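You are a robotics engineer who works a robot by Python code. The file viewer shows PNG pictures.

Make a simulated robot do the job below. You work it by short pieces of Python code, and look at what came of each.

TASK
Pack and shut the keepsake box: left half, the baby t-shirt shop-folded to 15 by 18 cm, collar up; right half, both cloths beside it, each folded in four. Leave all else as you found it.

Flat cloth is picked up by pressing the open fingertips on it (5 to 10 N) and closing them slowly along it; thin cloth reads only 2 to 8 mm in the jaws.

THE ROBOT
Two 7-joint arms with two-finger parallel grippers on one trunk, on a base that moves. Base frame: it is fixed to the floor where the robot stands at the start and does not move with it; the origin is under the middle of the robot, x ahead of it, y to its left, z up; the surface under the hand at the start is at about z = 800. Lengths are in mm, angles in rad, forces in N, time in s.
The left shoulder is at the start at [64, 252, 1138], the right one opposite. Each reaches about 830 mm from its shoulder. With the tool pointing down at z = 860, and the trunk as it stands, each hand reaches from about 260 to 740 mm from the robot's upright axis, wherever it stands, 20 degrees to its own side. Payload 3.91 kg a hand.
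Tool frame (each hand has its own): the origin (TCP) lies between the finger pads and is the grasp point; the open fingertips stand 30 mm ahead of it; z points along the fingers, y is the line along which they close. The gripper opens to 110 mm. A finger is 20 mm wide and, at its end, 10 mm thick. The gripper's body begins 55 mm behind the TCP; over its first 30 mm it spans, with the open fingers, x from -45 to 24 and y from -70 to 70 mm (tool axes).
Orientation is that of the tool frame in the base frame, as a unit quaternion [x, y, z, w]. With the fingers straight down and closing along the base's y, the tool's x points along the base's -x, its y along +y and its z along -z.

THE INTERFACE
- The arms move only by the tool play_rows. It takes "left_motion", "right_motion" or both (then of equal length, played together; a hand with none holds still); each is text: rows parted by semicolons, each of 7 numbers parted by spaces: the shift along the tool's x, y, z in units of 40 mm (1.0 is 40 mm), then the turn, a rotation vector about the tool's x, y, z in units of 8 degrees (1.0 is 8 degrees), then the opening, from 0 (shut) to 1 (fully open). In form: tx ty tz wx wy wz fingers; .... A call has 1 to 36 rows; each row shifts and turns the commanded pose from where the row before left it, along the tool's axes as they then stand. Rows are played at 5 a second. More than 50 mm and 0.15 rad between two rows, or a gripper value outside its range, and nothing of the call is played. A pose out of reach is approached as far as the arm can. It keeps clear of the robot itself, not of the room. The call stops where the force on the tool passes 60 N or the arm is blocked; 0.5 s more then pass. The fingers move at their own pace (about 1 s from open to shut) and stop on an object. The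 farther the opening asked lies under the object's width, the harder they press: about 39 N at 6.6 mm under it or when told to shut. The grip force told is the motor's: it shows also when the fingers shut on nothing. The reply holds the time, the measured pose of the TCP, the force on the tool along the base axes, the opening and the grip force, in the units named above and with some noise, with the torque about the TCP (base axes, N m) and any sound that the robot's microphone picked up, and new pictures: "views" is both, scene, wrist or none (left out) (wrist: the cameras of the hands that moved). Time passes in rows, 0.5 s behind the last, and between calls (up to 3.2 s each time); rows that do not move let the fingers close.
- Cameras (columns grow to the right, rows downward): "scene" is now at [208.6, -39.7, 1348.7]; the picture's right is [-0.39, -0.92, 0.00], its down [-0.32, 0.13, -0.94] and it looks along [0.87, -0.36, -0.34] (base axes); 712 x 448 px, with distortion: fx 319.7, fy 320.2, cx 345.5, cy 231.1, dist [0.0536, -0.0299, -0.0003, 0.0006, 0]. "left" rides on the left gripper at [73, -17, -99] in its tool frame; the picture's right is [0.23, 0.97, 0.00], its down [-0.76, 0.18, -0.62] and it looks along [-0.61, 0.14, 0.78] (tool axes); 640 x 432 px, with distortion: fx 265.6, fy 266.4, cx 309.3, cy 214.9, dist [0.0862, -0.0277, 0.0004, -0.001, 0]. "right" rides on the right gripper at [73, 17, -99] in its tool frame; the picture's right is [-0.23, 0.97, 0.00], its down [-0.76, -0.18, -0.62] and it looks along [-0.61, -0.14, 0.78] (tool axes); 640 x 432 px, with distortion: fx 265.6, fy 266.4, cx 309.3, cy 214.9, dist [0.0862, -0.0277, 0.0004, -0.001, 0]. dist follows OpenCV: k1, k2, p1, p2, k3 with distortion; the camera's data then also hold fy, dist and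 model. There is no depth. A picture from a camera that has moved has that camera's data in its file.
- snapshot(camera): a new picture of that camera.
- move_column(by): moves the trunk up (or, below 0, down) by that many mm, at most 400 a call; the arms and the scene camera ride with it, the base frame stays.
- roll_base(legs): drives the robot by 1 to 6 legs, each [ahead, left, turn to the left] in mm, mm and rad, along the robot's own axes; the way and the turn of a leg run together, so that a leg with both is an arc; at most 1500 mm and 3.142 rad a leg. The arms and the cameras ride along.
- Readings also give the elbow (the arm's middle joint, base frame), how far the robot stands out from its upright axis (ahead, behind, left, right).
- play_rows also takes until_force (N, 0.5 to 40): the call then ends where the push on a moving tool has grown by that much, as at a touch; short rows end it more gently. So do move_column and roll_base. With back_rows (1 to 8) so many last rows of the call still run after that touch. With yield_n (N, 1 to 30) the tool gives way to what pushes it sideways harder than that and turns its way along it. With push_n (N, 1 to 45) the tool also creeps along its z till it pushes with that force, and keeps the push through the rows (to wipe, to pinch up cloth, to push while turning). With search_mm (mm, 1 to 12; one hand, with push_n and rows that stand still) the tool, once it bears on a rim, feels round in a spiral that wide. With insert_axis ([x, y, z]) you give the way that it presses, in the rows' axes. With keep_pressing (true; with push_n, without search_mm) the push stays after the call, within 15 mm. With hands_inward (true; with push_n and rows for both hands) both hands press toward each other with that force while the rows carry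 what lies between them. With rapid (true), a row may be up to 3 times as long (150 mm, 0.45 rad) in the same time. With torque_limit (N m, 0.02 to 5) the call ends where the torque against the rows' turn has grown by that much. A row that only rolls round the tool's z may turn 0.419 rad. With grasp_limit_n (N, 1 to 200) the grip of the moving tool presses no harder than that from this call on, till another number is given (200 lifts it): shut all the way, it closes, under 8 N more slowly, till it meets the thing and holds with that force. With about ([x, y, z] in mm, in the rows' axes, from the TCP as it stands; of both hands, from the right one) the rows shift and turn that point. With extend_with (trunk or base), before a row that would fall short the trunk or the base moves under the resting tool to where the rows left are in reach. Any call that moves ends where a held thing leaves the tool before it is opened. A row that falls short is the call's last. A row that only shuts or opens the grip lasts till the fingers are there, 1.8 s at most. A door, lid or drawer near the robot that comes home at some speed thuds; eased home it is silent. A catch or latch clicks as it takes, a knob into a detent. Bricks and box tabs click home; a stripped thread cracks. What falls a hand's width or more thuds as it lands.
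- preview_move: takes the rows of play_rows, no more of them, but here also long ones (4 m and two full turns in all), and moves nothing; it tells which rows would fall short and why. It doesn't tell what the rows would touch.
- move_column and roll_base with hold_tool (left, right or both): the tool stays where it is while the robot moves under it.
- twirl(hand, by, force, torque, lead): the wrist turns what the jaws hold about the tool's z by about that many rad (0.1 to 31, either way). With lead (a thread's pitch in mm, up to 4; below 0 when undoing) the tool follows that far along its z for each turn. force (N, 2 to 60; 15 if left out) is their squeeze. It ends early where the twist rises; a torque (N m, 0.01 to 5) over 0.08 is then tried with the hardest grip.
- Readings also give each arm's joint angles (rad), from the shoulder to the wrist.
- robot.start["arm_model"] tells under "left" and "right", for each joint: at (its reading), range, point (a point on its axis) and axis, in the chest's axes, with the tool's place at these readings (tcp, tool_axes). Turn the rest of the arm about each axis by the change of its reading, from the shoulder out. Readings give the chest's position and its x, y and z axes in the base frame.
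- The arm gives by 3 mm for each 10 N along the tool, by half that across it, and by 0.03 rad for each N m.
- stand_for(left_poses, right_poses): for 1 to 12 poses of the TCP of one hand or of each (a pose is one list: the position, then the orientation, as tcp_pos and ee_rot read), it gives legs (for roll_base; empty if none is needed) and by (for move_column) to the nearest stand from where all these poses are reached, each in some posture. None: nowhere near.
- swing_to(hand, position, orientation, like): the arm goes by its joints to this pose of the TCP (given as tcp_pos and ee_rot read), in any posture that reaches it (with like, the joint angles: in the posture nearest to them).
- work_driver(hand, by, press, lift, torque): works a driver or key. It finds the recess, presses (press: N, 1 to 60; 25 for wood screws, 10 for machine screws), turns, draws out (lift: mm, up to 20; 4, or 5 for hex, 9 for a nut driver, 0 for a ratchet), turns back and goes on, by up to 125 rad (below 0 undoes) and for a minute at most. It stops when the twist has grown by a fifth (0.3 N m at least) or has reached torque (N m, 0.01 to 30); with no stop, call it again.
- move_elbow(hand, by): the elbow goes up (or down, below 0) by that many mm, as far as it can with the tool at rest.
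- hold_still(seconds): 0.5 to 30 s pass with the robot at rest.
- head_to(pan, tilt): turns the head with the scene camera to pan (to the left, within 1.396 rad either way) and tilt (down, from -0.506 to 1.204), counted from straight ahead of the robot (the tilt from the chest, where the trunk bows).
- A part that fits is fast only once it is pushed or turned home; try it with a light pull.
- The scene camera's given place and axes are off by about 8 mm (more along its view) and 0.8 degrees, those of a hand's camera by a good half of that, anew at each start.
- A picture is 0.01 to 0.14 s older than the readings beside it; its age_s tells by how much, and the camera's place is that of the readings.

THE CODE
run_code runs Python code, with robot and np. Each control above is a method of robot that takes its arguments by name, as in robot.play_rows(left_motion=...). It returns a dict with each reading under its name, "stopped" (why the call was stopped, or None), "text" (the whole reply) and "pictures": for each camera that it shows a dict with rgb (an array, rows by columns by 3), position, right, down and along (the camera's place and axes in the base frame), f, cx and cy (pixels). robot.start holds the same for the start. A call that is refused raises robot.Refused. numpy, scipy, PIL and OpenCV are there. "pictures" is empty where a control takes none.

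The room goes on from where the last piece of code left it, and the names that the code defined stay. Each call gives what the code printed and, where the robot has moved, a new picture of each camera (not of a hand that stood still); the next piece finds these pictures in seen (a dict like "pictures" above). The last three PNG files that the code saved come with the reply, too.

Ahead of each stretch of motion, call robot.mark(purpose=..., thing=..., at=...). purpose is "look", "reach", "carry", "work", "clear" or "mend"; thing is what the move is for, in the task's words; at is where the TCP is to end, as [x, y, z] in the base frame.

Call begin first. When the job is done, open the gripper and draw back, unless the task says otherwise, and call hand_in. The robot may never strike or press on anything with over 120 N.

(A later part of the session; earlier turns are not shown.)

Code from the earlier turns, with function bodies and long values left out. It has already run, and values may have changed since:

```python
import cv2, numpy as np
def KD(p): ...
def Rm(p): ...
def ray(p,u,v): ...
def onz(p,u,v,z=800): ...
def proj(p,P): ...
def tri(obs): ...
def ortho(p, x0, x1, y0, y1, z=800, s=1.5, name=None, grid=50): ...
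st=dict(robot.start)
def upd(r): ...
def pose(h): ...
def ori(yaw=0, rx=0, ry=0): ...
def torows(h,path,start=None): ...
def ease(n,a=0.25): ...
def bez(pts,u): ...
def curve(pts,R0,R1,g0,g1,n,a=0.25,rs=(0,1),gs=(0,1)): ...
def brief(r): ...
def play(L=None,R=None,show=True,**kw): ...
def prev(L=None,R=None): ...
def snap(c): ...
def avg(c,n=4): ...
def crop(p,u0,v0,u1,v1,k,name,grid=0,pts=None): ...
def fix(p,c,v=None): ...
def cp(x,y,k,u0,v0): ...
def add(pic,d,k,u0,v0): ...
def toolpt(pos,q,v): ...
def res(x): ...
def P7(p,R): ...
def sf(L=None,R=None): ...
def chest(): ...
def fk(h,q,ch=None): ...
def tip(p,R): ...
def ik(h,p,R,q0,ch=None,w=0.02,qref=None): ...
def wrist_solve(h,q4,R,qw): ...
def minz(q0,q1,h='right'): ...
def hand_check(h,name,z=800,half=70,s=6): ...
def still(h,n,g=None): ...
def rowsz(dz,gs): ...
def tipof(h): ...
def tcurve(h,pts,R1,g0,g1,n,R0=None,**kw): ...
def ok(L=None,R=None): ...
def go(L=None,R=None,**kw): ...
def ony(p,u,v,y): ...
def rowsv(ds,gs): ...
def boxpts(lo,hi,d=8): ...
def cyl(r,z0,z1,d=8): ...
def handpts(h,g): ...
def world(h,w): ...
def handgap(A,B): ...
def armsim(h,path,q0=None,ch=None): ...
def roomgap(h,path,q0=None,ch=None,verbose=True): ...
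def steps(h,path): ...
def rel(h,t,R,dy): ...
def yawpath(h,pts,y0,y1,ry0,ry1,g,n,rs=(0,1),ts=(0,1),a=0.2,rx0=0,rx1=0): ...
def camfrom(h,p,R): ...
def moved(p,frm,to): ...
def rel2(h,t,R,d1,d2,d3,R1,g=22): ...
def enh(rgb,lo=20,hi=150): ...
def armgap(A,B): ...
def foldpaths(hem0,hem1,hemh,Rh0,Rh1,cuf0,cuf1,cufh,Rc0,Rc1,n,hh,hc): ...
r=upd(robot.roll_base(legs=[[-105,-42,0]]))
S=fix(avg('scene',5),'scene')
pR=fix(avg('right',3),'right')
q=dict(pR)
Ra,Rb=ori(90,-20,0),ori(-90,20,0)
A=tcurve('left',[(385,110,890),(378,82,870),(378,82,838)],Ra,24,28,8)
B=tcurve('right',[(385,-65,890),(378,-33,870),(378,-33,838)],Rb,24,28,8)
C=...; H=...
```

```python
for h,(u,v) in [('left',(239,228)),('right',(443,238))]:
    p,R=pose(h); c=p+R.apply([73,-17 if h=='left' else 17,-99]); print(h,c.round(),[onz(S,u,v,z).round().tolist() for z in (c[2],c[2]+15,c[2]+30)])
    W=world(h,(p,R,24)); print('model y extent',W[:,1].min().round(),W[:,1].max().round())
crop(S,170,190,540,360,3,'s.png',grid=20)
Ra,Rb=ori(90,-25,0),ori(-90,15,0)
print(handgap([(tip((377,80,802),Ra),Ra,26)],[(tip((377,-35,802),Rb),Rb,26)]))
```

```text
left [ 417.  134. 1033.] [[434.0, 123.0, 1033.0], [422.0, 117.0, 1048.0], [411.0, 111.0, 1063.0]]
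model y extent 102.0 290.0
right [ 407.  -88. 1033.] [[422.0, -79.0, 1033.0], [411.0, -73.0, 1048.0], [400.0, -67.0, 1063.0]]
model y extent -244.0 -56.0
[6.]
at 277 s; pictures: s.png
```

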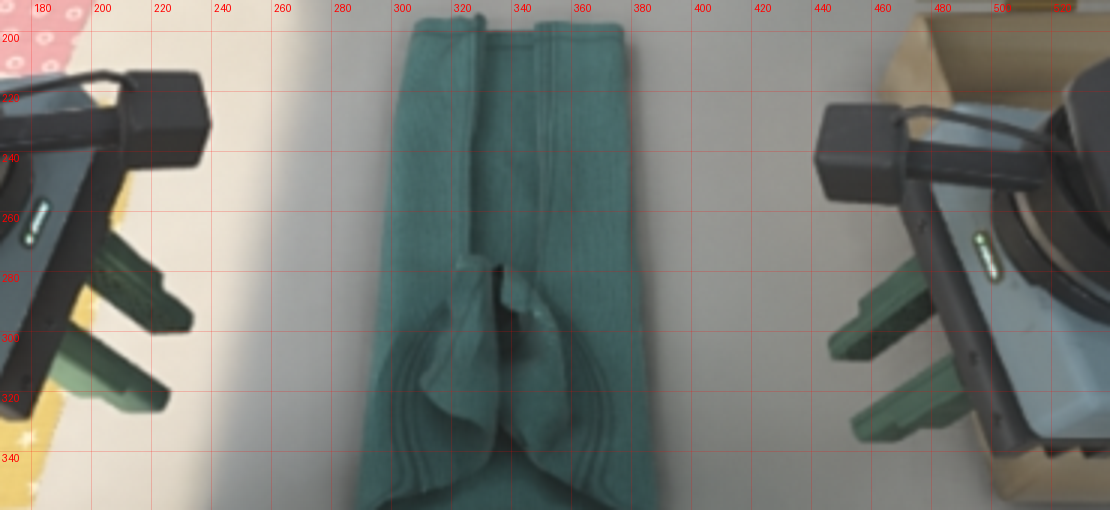

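```python
Ra,Rb=ori(90,-22,0),ori(-90,16,0)
A=tcurve('left',[(385,110,890),(379,81,870),(379,81,836)],Ra,24,28,8)
B=tcurve('right',[(385,-65,890),(379,-34,870),(379,-34,836)],Rb,24,28,8)
robot.mark(purpose='reach',thing='baby t-shirt (shoulders)',at=tip((379,81,803),Ra).tolist())
r=go(A,B)
pL=hand_check('left','l.png',z=806,half=70,s=6); pR=hand_check('right','r.png',z=806,half=70,s=6)
```

```text
stopped: None
left pos [378.2, 92.2, 864.3] z [0.0, -0.38, -0.93] y [-1.0, 0.0, -0.0] F [-0.6, -1.6, -0.9] gap 26.7 grip 0.1 elb [350.0, 470.9, 1023.1] q [1.59, 0.71, -1.459, 2.323, -1.946, 1.276, 0.0]
right pos [378.3, -41.9, 864.9] z [0.0, 0.28, -0.96] y [1.0, -0.0, 0.0] F [-0.4, 0.0, 0.0] gap 27.3 grip 0.1 elb [393.0, -397.9, 1105.1] q [1.948, 0.621, -1.808, 2.304, -1.864, 1.131, 0.159]
left joints allow a turn about the tool's z of: [3.142, -3.316] | right joints allow a turn about the tool's z of: [2.967, -3.316] | robot x, y, heading: [43.4, 20.2, 0.002] | chest position: [87.7, 23.6, 1146.4] | stops so far: 1
at 279 s; pictures: scene, right, left, l.png, r.png
```

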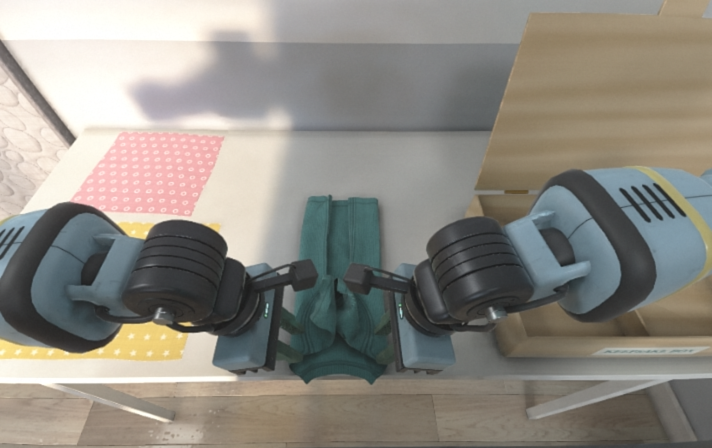

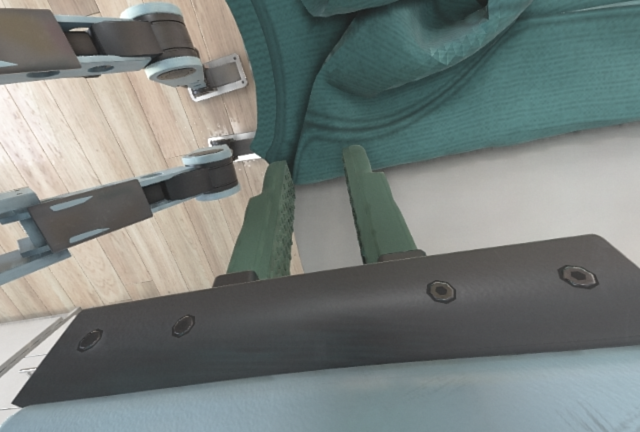

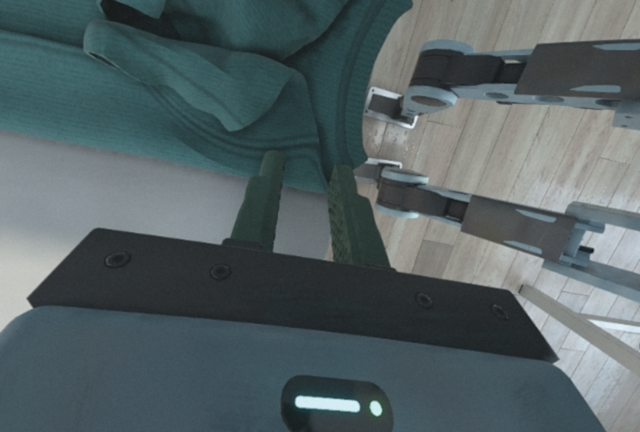

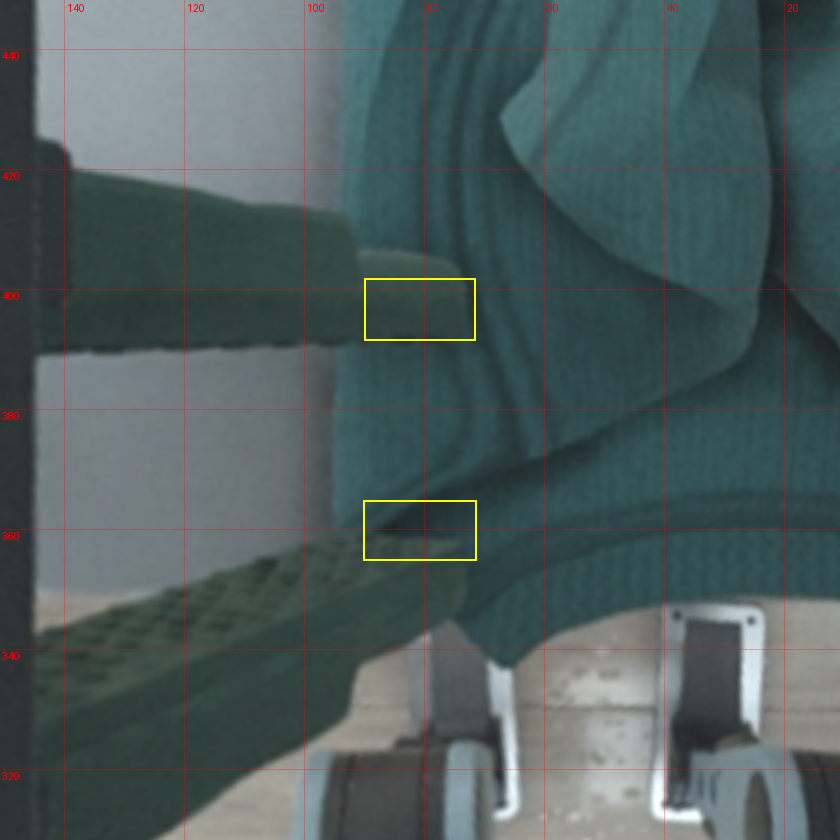

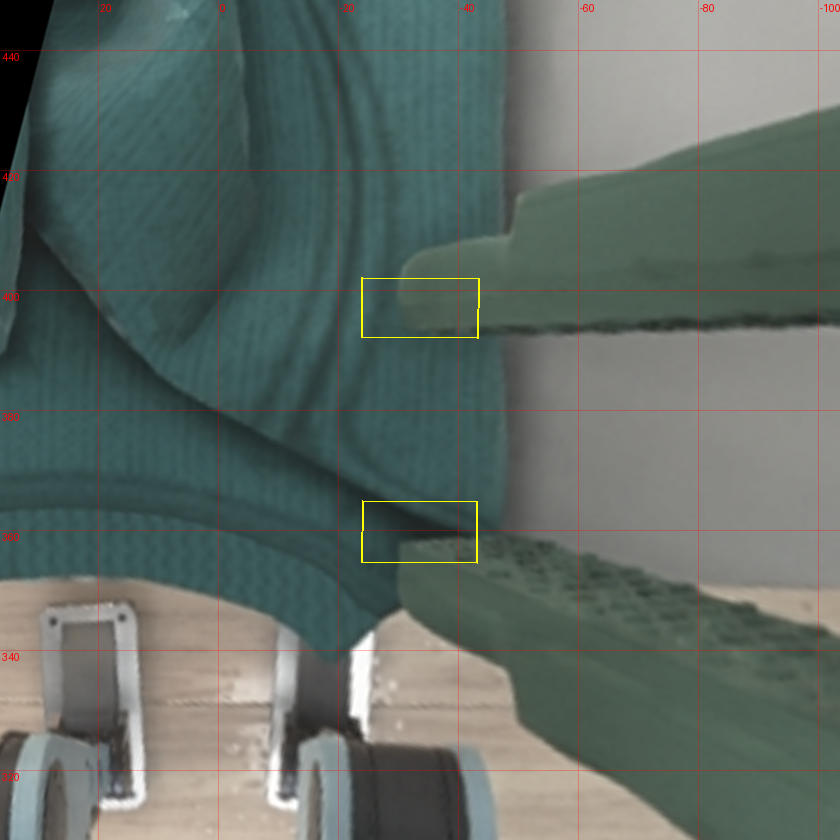

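```python
A=tcurve('left',[(382,80,816)],Ra,28,31,3); B=tcurve('right',[(382,-33,816)],Rb,28,31,3)
r=go(A,B,show=False)
m=rowsz([4,3],[31]*4); r=upd(robot.play_rows(left_motion=m,right_motion=m,push_n=7)); print(tipof('left')[0],st['left_ft_force'],tipof('right')[0],st['right_ft_force'])
m=rowsz([],[26,21,16,11,7,0,0]); r=upd(robot.play_rows(left_motion=m,right_motion=m,push_n=7)); brief(r)
S=fix(avg('scene',4),'scene'); q=dict(S); q['rgb']=enh(S['rgb'],15,170); ortho(q,290,720,-120,200,z=806,s=2.5,name='o.png')
```

```text
[382.65  74.98 807.04] [-1.2, 0.6, 9.0] [381.73 -29.93 804.86] [-0.4, -1.6, 8.4]
stopped: None
left pos [382.5, 85.8, 834.9] z [-0.0, -0.38, -0.93] y [-1.0, 0.0, 0.0] F [-0.8, -1.2, 8.1] gap 1.9 grip 39.1 elb [350.0, 463.9, 1010.1] q [1.559, 0.688, -1.51, 2.262, -2.002, 1.229, -0.019]
right pos [381.8, -37.5, 833.6] z [0.0, 0.28, -0.96] y [1.0, -0.0, 0.0] F [-0.3, 0.8, 7.4] gap 3.2 grip 39.2 elb [394.1, -390.9, 1083.0] q [1.883, 0.599, -1.836, 2.251, -1.944, 1.105, 0.15]
left joints allow a turn about the tool's z of: [3.665, -3.491] | right joints allow a turn about the tool's z of: [3.316, -3.665] | robot x, y, heading: [43.4, 20.2, 0.002] | chest position: [87.3, 23.6, 1145.1] | stops so far: 1
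at 283 s; pictures: scene, right, left, o.png
```

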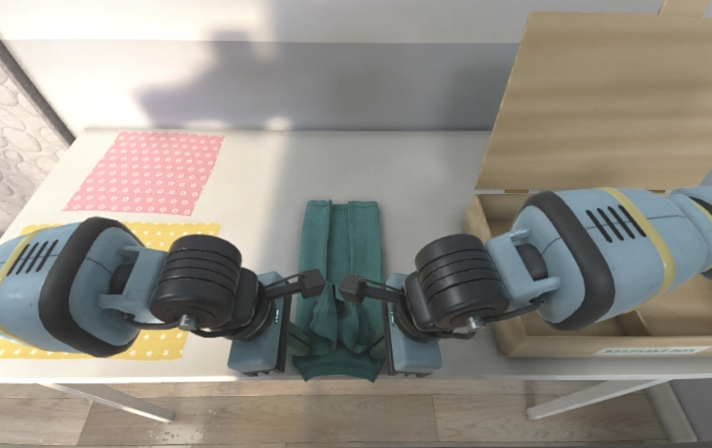

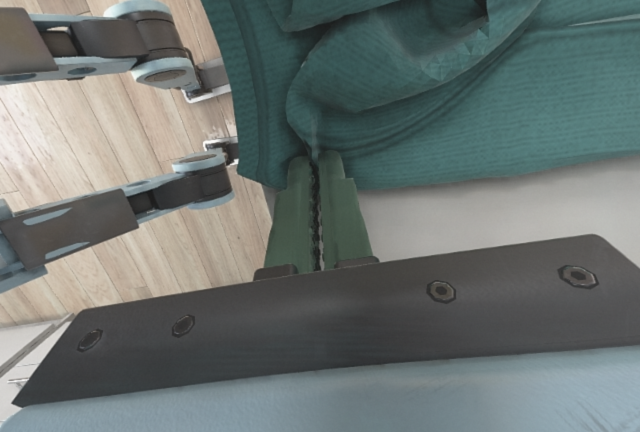

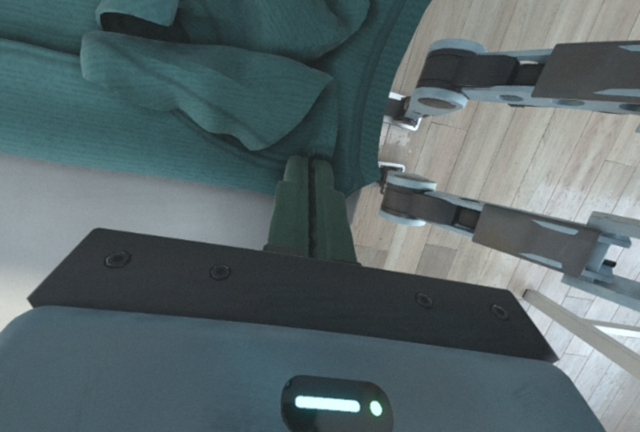

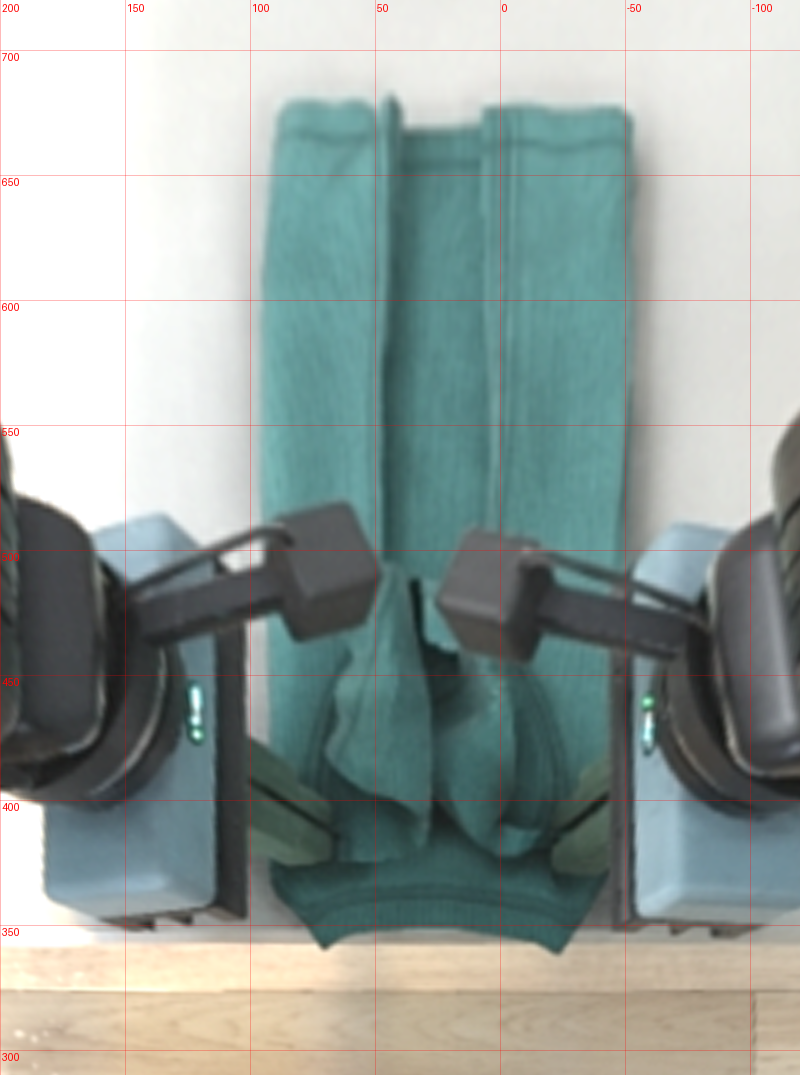

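```python
tl,Rl=tipof('left'); tr,Rr=tipof('right'); print(tl,tr)
H,C=foldpaths(tl,(640,78,838),112,Ra,ori(90,-22,16),tr,(640,-35,838),112,Rb,ori(-90,16,16),17,'left','right')
# spread the hands back to the cloth's width early in the arc
for i in range(len(H)):
    k=min(1,(i+1)/4); e=ease(17,0.25)[i]
    H[i]=(H[i][0]+np.array([0,(79-tl[1])*(k-e)*(1 if k>e else 0),0]),H[i][1],0); C[i]=(C[i][0]+np.array([0,(-34-tr[1])*(k-e)*(1 if k>e else 0),0]),C[i][1],0)
print([ (p+Q.apply([0,0,30])).round().tolist() for p,Q,g in H]); print(steps('left',H),handgap(H,C),ok(H,C)); roomgap('right',C)
robot.mark(purpose='work',thing='baby t-shirt (cross fold)',at=H[-1][0].tolist())
r=go(H[:4],C[:4])
S=fix(avg('scene',4),'scene'); q=dict(S); q['rgb']=enh(S['rgb'],15,170); crop(q,250,190,430,400,5,'s.png')
```

```text
[382.38  74.52 807.1 ] [381.88 -29.18 804.78]
[[384.0, 76.0, 815.0], [387.0, 77.0, 828.0], [393.0, 78.0, 843.0], [405.0, 79.0, 862.0], [421.0, 78.0, 880.0], [441.0, 78.0, 894.0], [464.0, 78.0, 904.0], [487.0, 78.0, 910.0], [512.0, 78.0, 912.0], [537.0, 78.0, 911.0], [561.0, 78.0, 906.0], [584.0, 78.0, 897.0], [605.0, 78.0, 885.0], [620.0, 78.0, 870.0], [631.0, 78.0, 857.0], [637.0, 78.0, 846.0], [640.0, 78.0, 838.0]]
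(np.float64(25.1), 0.02) [1. 1. 1. 1. 0. 0. 1. 1. 1. 2. 2. 2. 2. 2. 2. 2. 2.] True
right hand-lid 61 hand-box 119 arm-lid 33 arm-box 112 lowest 810 ikerr 0.0 q end [ 1.89  0.16 -1.61  0.78 -1.24  1.49 -0.94] elbow [ 436. -251. 1087.]
stopped: None
left pos [405.2, 89.4, 886.5] z [-0.04, -0.37, -0.93] y [-1.0, -0.0, 0.05] F [-0.6, -1.7, -1.0] gap 1.9 grip 38.9 elb [363.0, 463.0, 1038.0] q [1.658, 0.682, -1.41, 2.225, -1.784, 1.306, -0.063]
right pos [404.9, -42.1, 886.7] z [-0.05, 0.28, -0.96] y [1.0, 0.0, -0.05] F [-0.6, 0.2, -0.5] gap 3.2 grip 39.1 elb [393.1, -399.0, 1112.9] q [1.977, 0.628, -1.733, 2.208, -1.686, 1.161, 0.021]
left joints allow a turn about the tool's z of: [2.967, -3.142] | right joints allow a turn about the tool's z of: [2.967, -2.967] | robot x, y, heading: [43.4, 20.1, 0.002] | chest position: [87.9, 23.2, 1145.0] | stops so far: 1
at 285 s; pictures: scene, right, left, s.png
```

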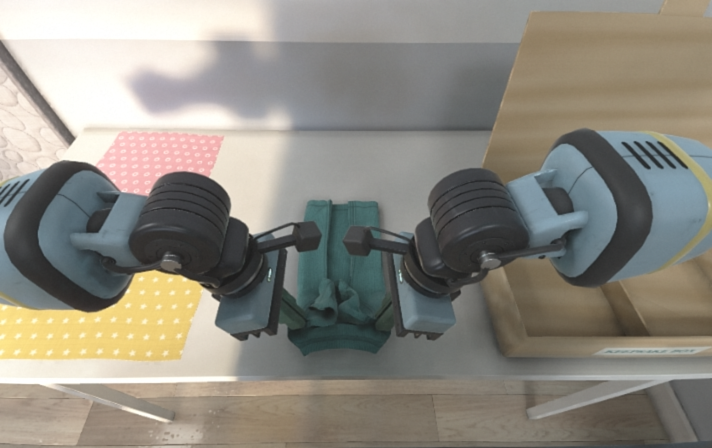

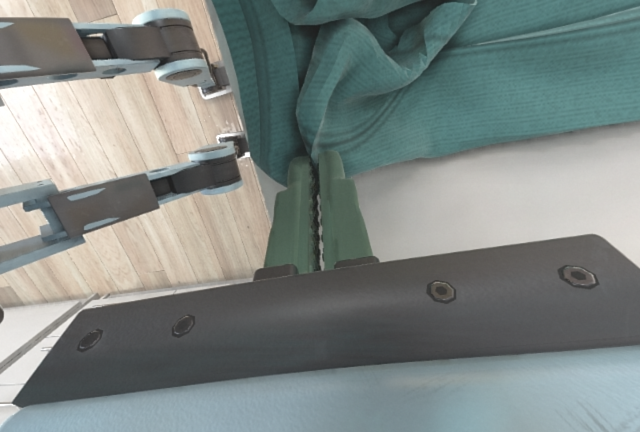

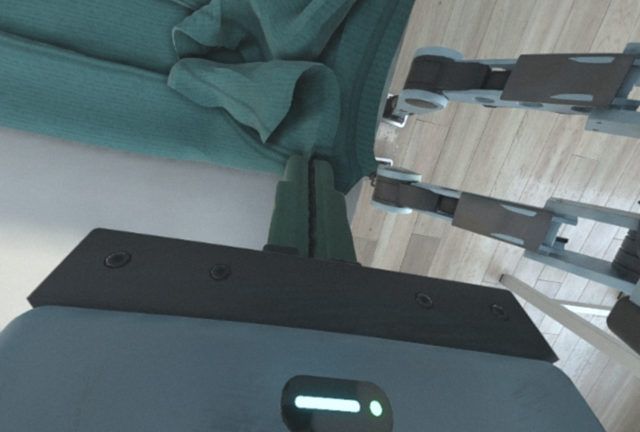

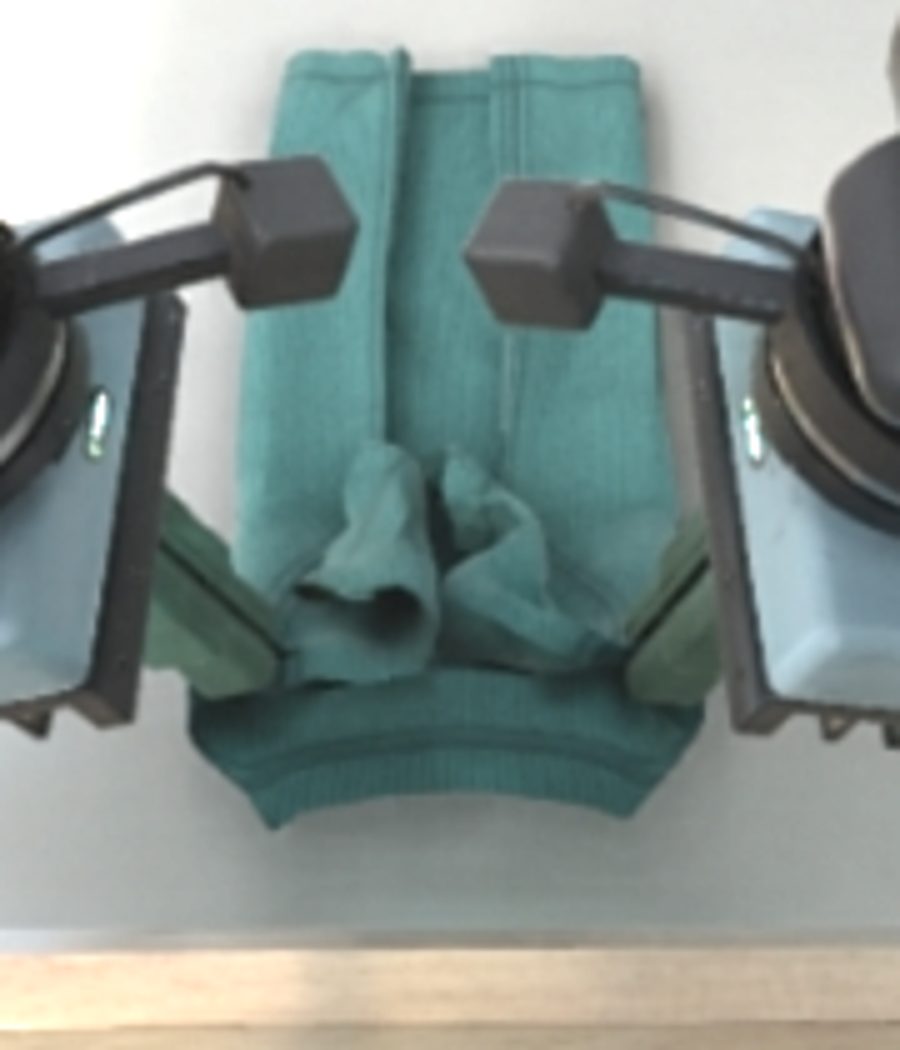

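```python
r=go(H[4:],C[4:])
S=fix(avg('scene',4),'scene'); q=dict(S); q['rgb']=enh(S['rgb'],15,170); crop(q,250,150,430,330,5,'s.png',grid=20)
pL=fix(avg('left',3),'left'); pR=fix(avg('right',3),'right')
```

```text
stopped: None
left pos [647.8, 89.5, 864.0] z [-0.25, -0.38, -0.89] y [-0.96, 0.0, 0.27] F [-0.1, -1.1, -0.2] gap 1.9 grip 39.3 elb [427.0, 311.0, 1055.9] q [1.773, 0.19, -1.333, 0.819, -1.417, 1.527, -0.939]
right pos [648.3, -43.4, 864.4] z [-0.26, 0.27, -0.92] y [0.96, -0.0, -0.28] F [-0.3, 0.1, 0.4] gap 3.2 grip 39.4 elb [436.2, -250.0, 1086.0] q [1.888, 0.157, -1.602, 0.778, -1.248, 1.492, -0.942]
left joints allow a turn about the tool's z of: [1.92, -4.014] | right joints allow a turn about the tool's z of: [4.014, -2.094] | robot x, y, heading: [43.4, 20.2, 0.002] | chest position: [87.9, 23.6, 1145.7] | stops so far: 1
at 288 s; pictures: scene, right, left, s.png
```

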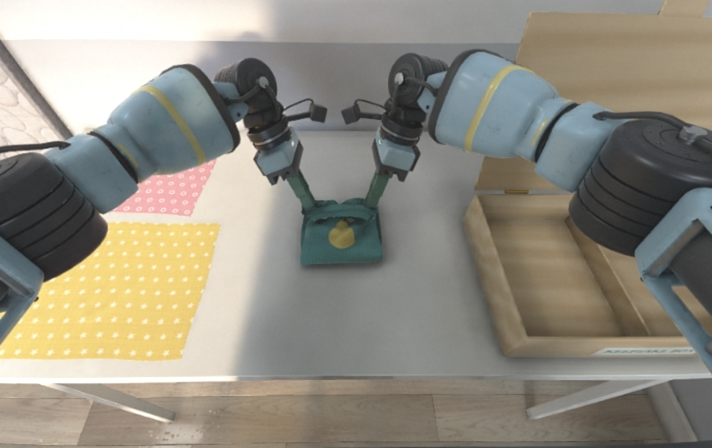

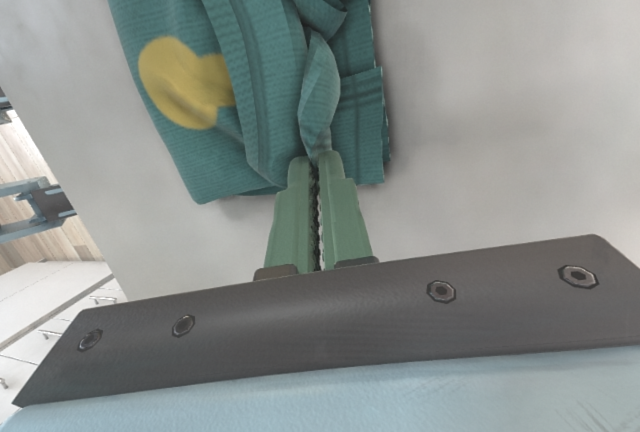

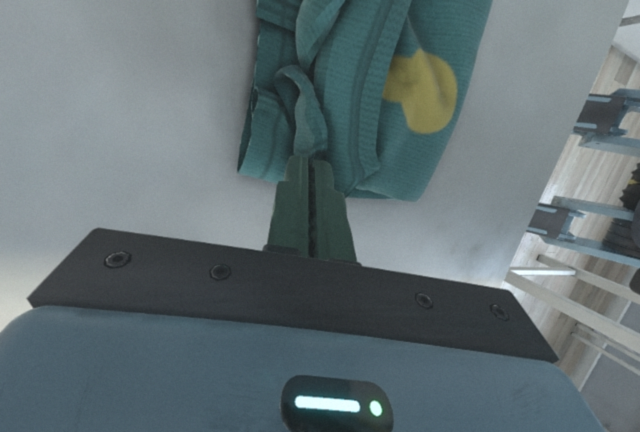

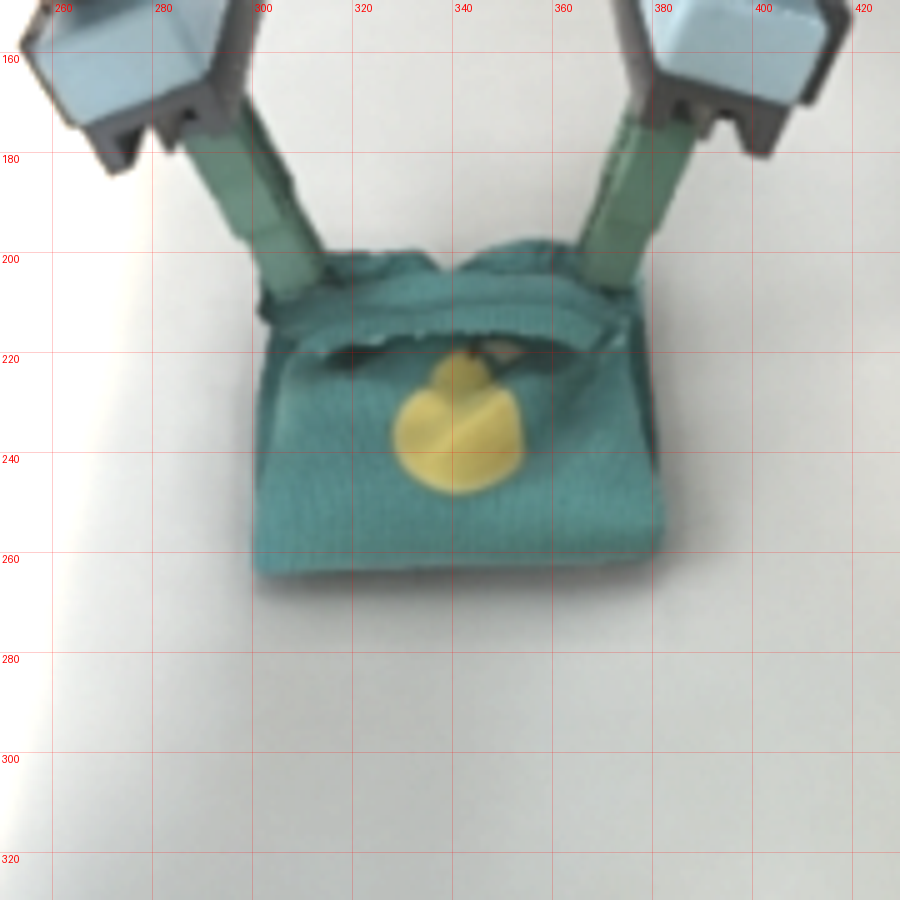

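```python
print('fold L corner',tri([(S,301,264),(pL,418,200)]),'fold R corner',tri([(S,381,259),(pR,199,204)]))
print('pear bottom',tri([(S,341,248),(pL,458,85),(pR,138,72)]))
print('hem L',onz(pL,238,172,808),'hem R',onz(pR,384,181,808))
print('neck pt L',tri([(S,309,220),(pL,379,168)]),'neck pt R',tri([(S,371,220),(pR,247,165)]))
print([onz(pL,u,v,815).round().tolist() for u,v in [(418,200),(455,120),(492,5)]],[onz(pR,u,v,815).round().tolist() for u,v in [(199,204),(150,110),(108,5)]])
q=dict(pL); q['rgb']=enh(pL['rgb'],15,150); crop(q,210,0,510,230,4,'l.png',grid=20)
q=dict(pR); q['rgb']=enh(pR['rgb'],15,170); crop(q,100,0,400,230,4,'r.png',grid=20)
```

```text
fold L corner (array([526.44,  89.72, 808.87]), [0.39119763169146154, 0.3911976316914772]) fold R corner (array([533.2 , -51.81, 815.24]), [2.636499506574983, 2.636499506574985])
pear bottom (array([548.6 ,  20.42, 833.03]), [4.131933538753176, 10.142511546574065, 9.821207645984606])
hem L [673.59  87.27 808.  ] hem R [669.67 -53.93 808.  ]
neck pt L (array([597.09,  72.54, 842.85]), [5.232755863413344, 5.232755863413314]) neck pt R (array([600.84, -30.36, 837.91]), [3.5644546589699315, 3.5644546589699133])
[[533.0, 88.0, 815.0], [523.0, 26.0, 815.0], [526.0, -44.0, 815.0]] [[533.0, -55.0, 815.0], [525.0, 14.0, 815.0], [528.0, 69.0, 815.0]]
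at 288 s; pictures: l.png, r.png
```

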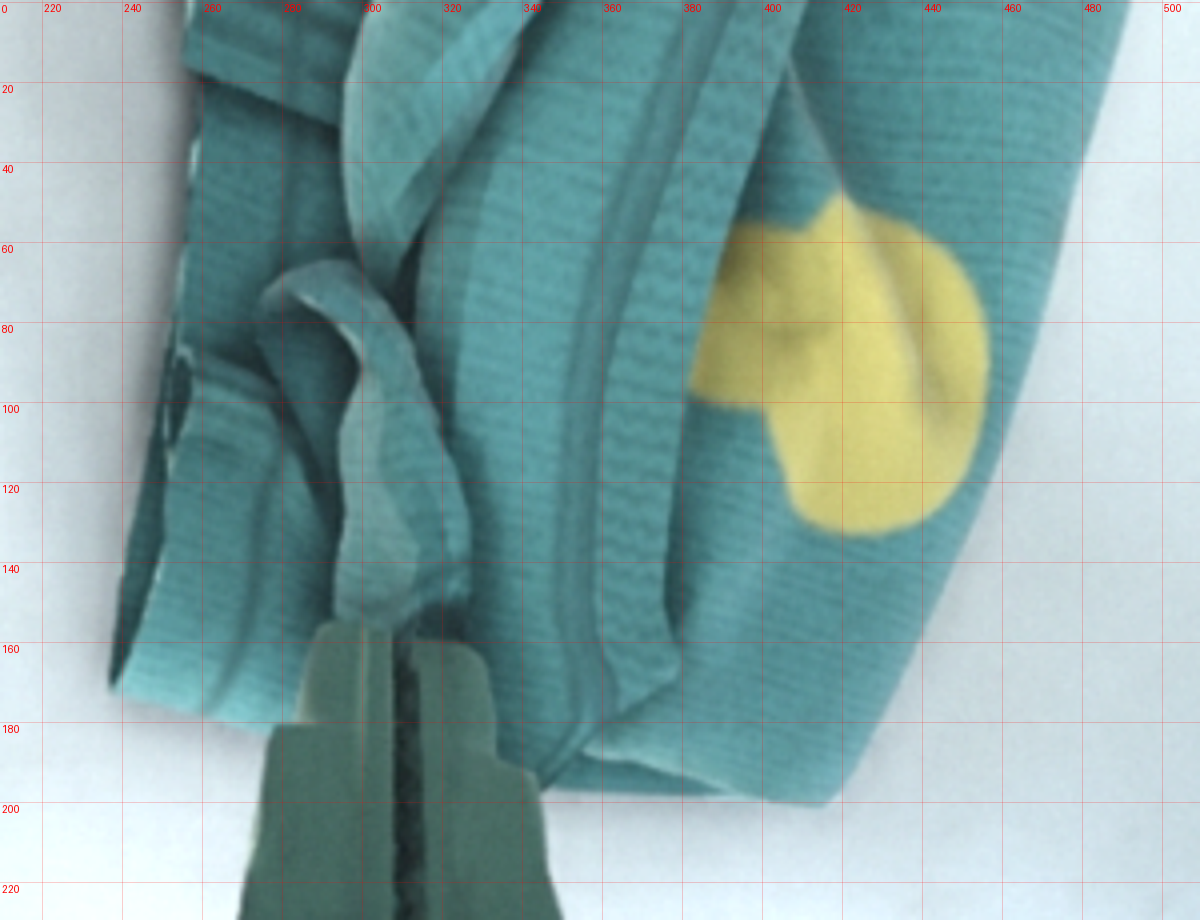

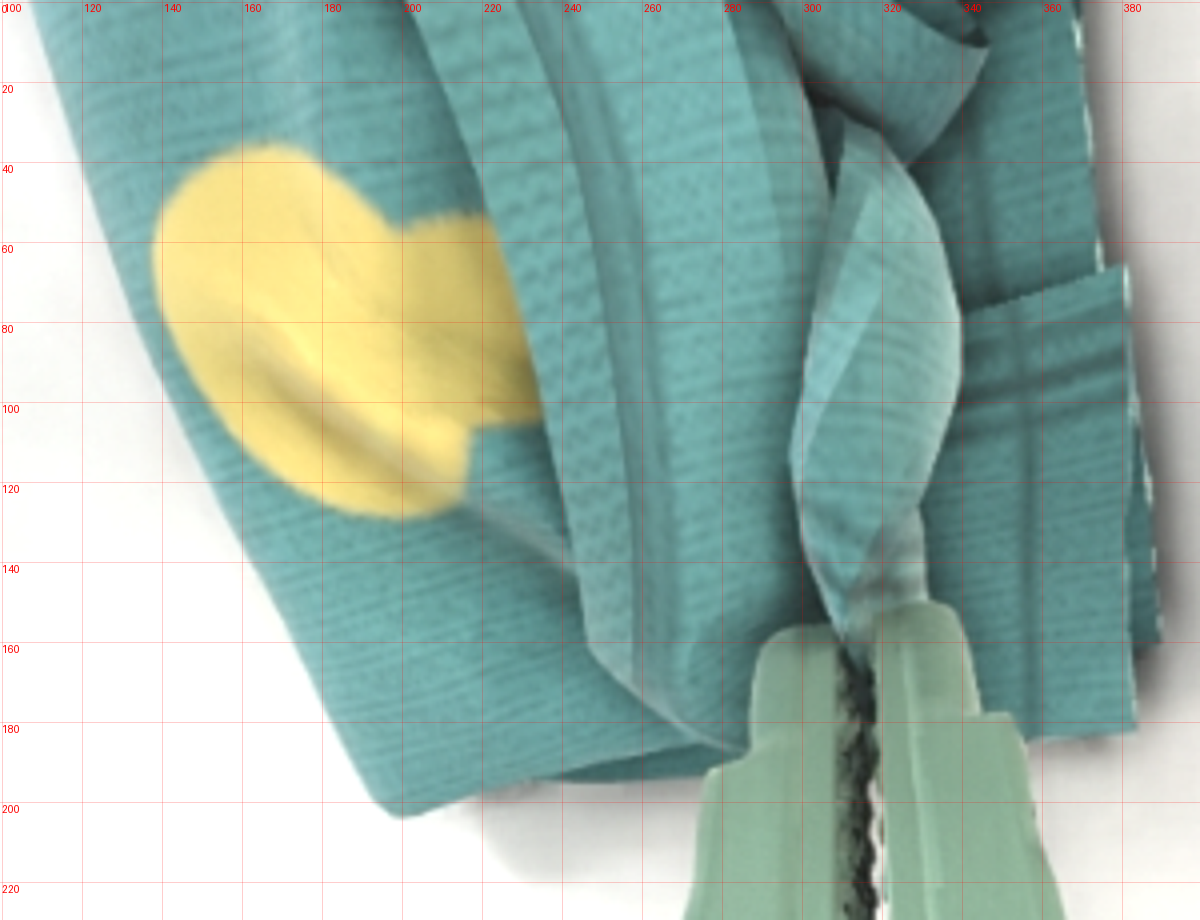

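```python
tl,Rl=tipof('left'); tr,Rr=tipof('right'); print(tl,tr)
Ra2,Rb2=ori(90,-22,4),ori(-90,16,4)
H=tcurve('left',[(648,80,832)],Rl,0,0,2); C=tcurve('right',[(648,-37,831)],Rr,0,0,2)
H+=[(H[-1][0],Rl,g) for g in (12,22,26)]; C+=[(C[-1][0],Rr,g) for g in (12,22,26)]
H2=tcurve('left',[(648,80,832),(675,80,828),(700,80,828),(700,84,872)],Ra2,26,26,9,R0=Rl)
C2=tcurve('right',[(648,-37,831),(675,-37,827),(700,-37,827),(700,-39,872)],Rb2,26,26,9,R0=Rr)
A=H+H2;B=C+C2
print(steps('left',A),handgap(A,B),ok(A,B)); roomgap('right',B); roomgap('left',A)
```

```text
[640.17  78.23 837.26] [640.35 -35.2  836.66]
(np.float64(10.9), 0.028) [2. 3. 3. 3. 3. 3. 3. 3. 3. 4. 5. 7. 8. 8.] True
right hand-lid 59 hand-box 120 arm-lid 31 arm-box 130 lowest 821 ikerr 0.0 q end [ 1.96  0.12 -1.61  0.67 -1.31  1.4  -1.04] elbow [ 440. -237. 1110.]
left hand-lid 249 hand-box 279 arm-lid 330 arm-box 367 lowest 821 ikerr 0.0 q end [ 1.86  0.15 -1.34  0.7  -1.48  1.43 -1.06] elbow [ 434.  296. 1084.]
at 288 s; pictures: scene
```

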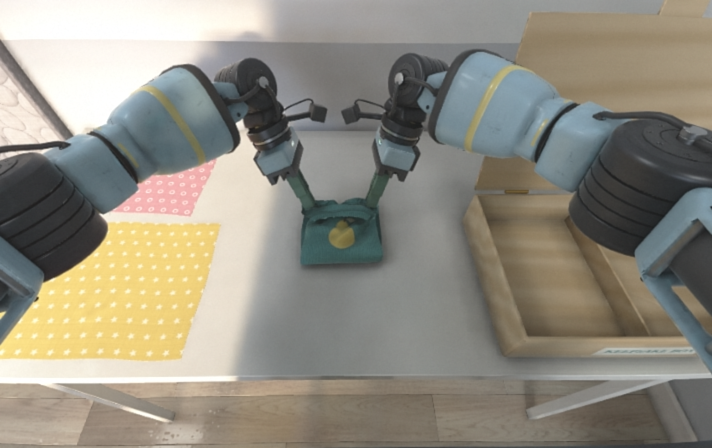

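```python
robot.mark(purpose='work',thing='baby t-shirt (cross fold)',at=A[-1][0].tolist())
r=go(A[:5],B[:5],show=False)
pL=fix(avg('left',3),'left'); pR=fix(avg('right',3),'right')
q=dict(pL); q['rgb']=enh(pL['rgb'],15,150); crop(q,210,0,510,230,3,'l.png',grid=20)
q=dict(pR); q['rgb']=enh(pR['rgb'],15,170); crop(q,100,0,400,230,3,'r.png',grid=20)
```

```text
at 294 s; pictures: scene, right, left, l.png, r.png
```

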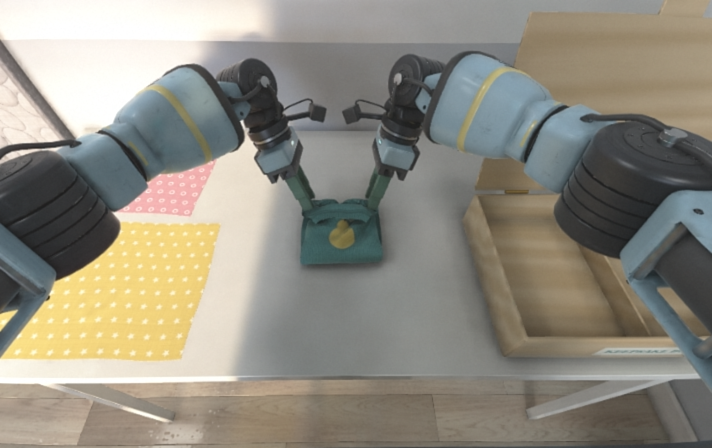

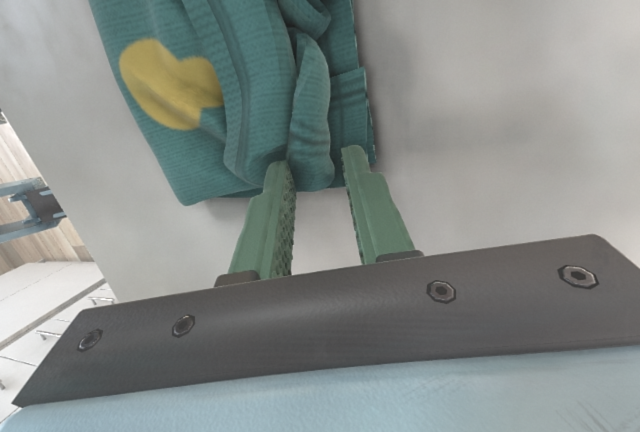

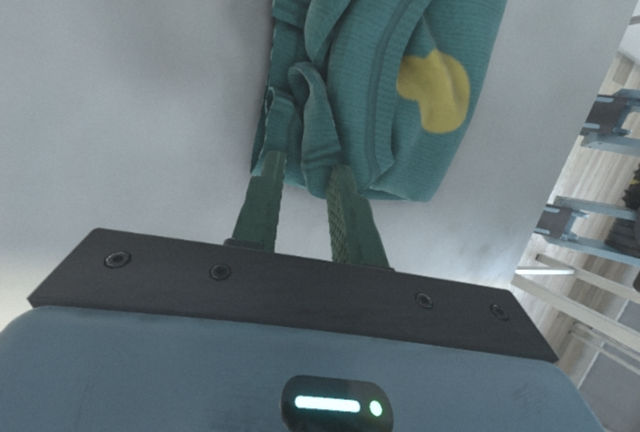

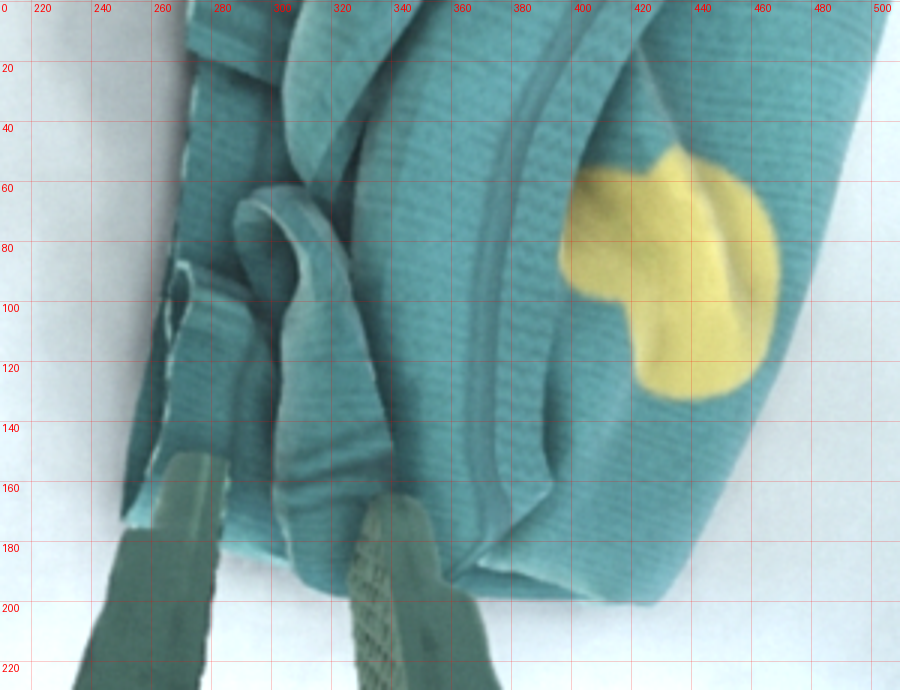

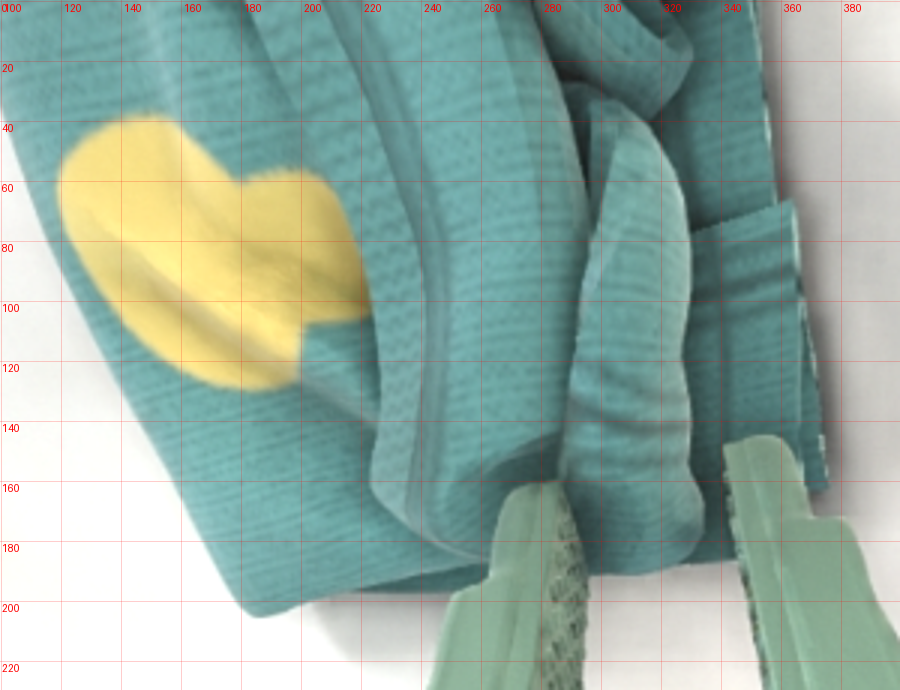

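```python
r=go(A[5:],B[5:])
S=fix(avg('scene',4),'scene'); q=dict(S); q['rgb']=enh(S['rgb'],15,170); crop(q,250,130,430,310,5,'s.png',grid=20)
pL=fix(avg('left',3),'left'); pR=fix(avg('right',3),'right')
```

```text
stopped: None
left pos [702.2, 95.3, 899.6] z [-0.06, -0.37, -0.93] y [-1.0, -0.0, 0.07] F [-0.3, -1.3, -0.9] gap 25.9 grip 0.1 elb [434.1, 296.1, 1085.1] q [1.861, 0.147, -1.339, 0.702, -1.482, 1.433, -1.049]
right pos [702.2, -47.4, 900.6] z [-0.07, 0.27, -0.96] y [1.0, 0.0, -0.07] F [-0.1, -0.4, -0.1] gap 26.2 grip 0.1 elb [440.0, -235.0, 1109.2] q [1.958, 0.112, -1.6, 0.661, -1.312, 1.403, -1.042]
left joints allow a turn about the tool's z of: [1.92, -4.014] | right joints allow a turn about the tool's z of: [4.014, -1.92] | robot x, y, heading: [43.4, 20.2, 0.002] | chest position: [88.1, 23.5, 1145.6] | stops so far: 1
at 297 s; pictures: scene, right, left, s.png
```

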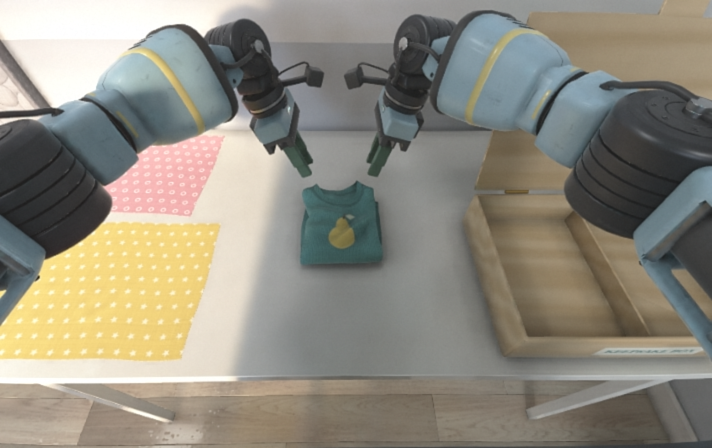

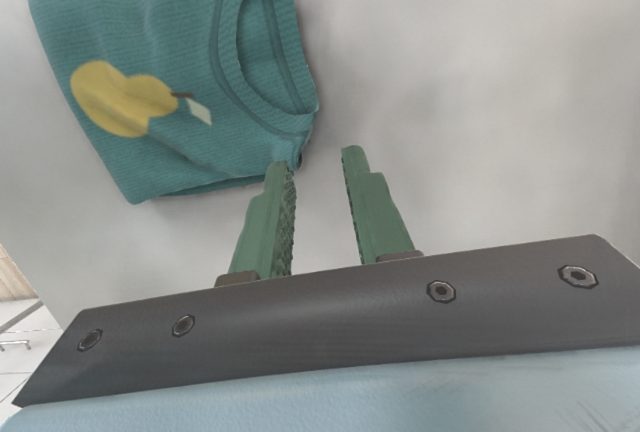

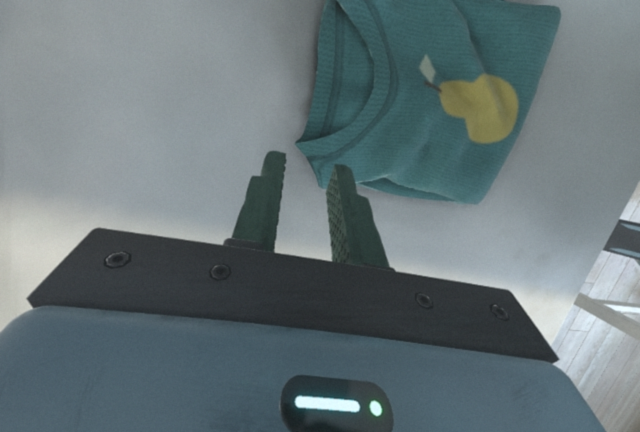

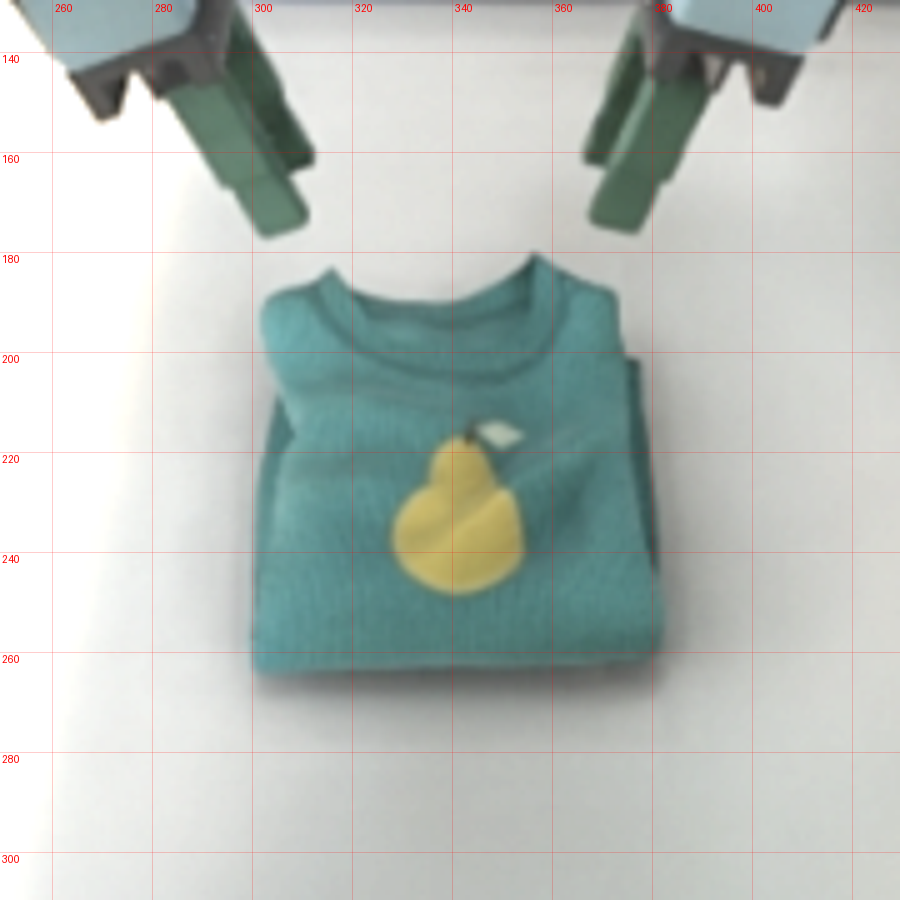

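```python
print('neck L',tri([(S,316,183),(pL,297,143)]),'neck R',tri([(S,356.5,180),(pR,318,107)]))
print('sh L',tri([(S,302,190),(pL,323,188)]),'sh R',tri([(S,373,188),(pR,298,168)]))
print('fold L',tri([(S,301,264),(pL,478,204)]),'fold R',tri([(S,381,259),(pR,133,204),(pL,560,8)]))
print('leaf tip',tri([(S,354.5,216.5),(pL,424,54),(pR,210,125)]))
print('stem',tri([(S,343.5,217),(pL,441,91),(pR,176,96)]))
print('neckline bottom',tri([(S,340,205),(pL,392,82),(pR,216,48)]))
q=dict(pL); q['rgb']=enh(pL['rgb'],15,150); crop(q,280,0,580,230,4,'l.png',grid=20)
q=dict(pR); q['rgb']=enh(pR['rgb'],15,170); crop(q,20,0,340,230,4,'r.png',grid=20)
q=dict(S); q['rgb']=enh(S['rgb'],15,170); ortho(q,490,740,-100,150,z=820,s=4,name='o.png',grid=20)
```

```text
neck L (array([703.91,  70.07, 829.7 ]), [0.8131946766778816, 0.8131946766778921]) neck R (array([703.24, -10.58, 839.01]), [0.03982129550478112, 0.03982129550478236])
sh L (array([679.77,  96.6 , 834.2 ]), [0.3512089506819008, 0.3512089506819334]) sh R (array([682.94, -42.96, 837.26]), [0.3755883252312509, 0.37558832523125946])
fold L (array([527.53,  90.63, 807.42]), [0.2986822862304576, 0.2986822862304478]) fold R (array([534.16, -52.71, 815.22]), [3.6414610205515294, 0.7007750306343221, 3.0644437830322526])
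leaf tip (array([625.37,  -5.99, 818.86]), [0.6885684469438876, 0.7705701134518071, 1.1991305140745763])
stem (array([613.77,  15.23, 830.77]), [0.7931657636716808, 2.035898375242061, 2.350201901593836])
neckline bottom (array([648.52,  24.11, 830.21]), [3.483555053336019, 5.6121101313366655, 7.552350444162641])
at 297 s; pictures: l.png, r.png, o.png
```

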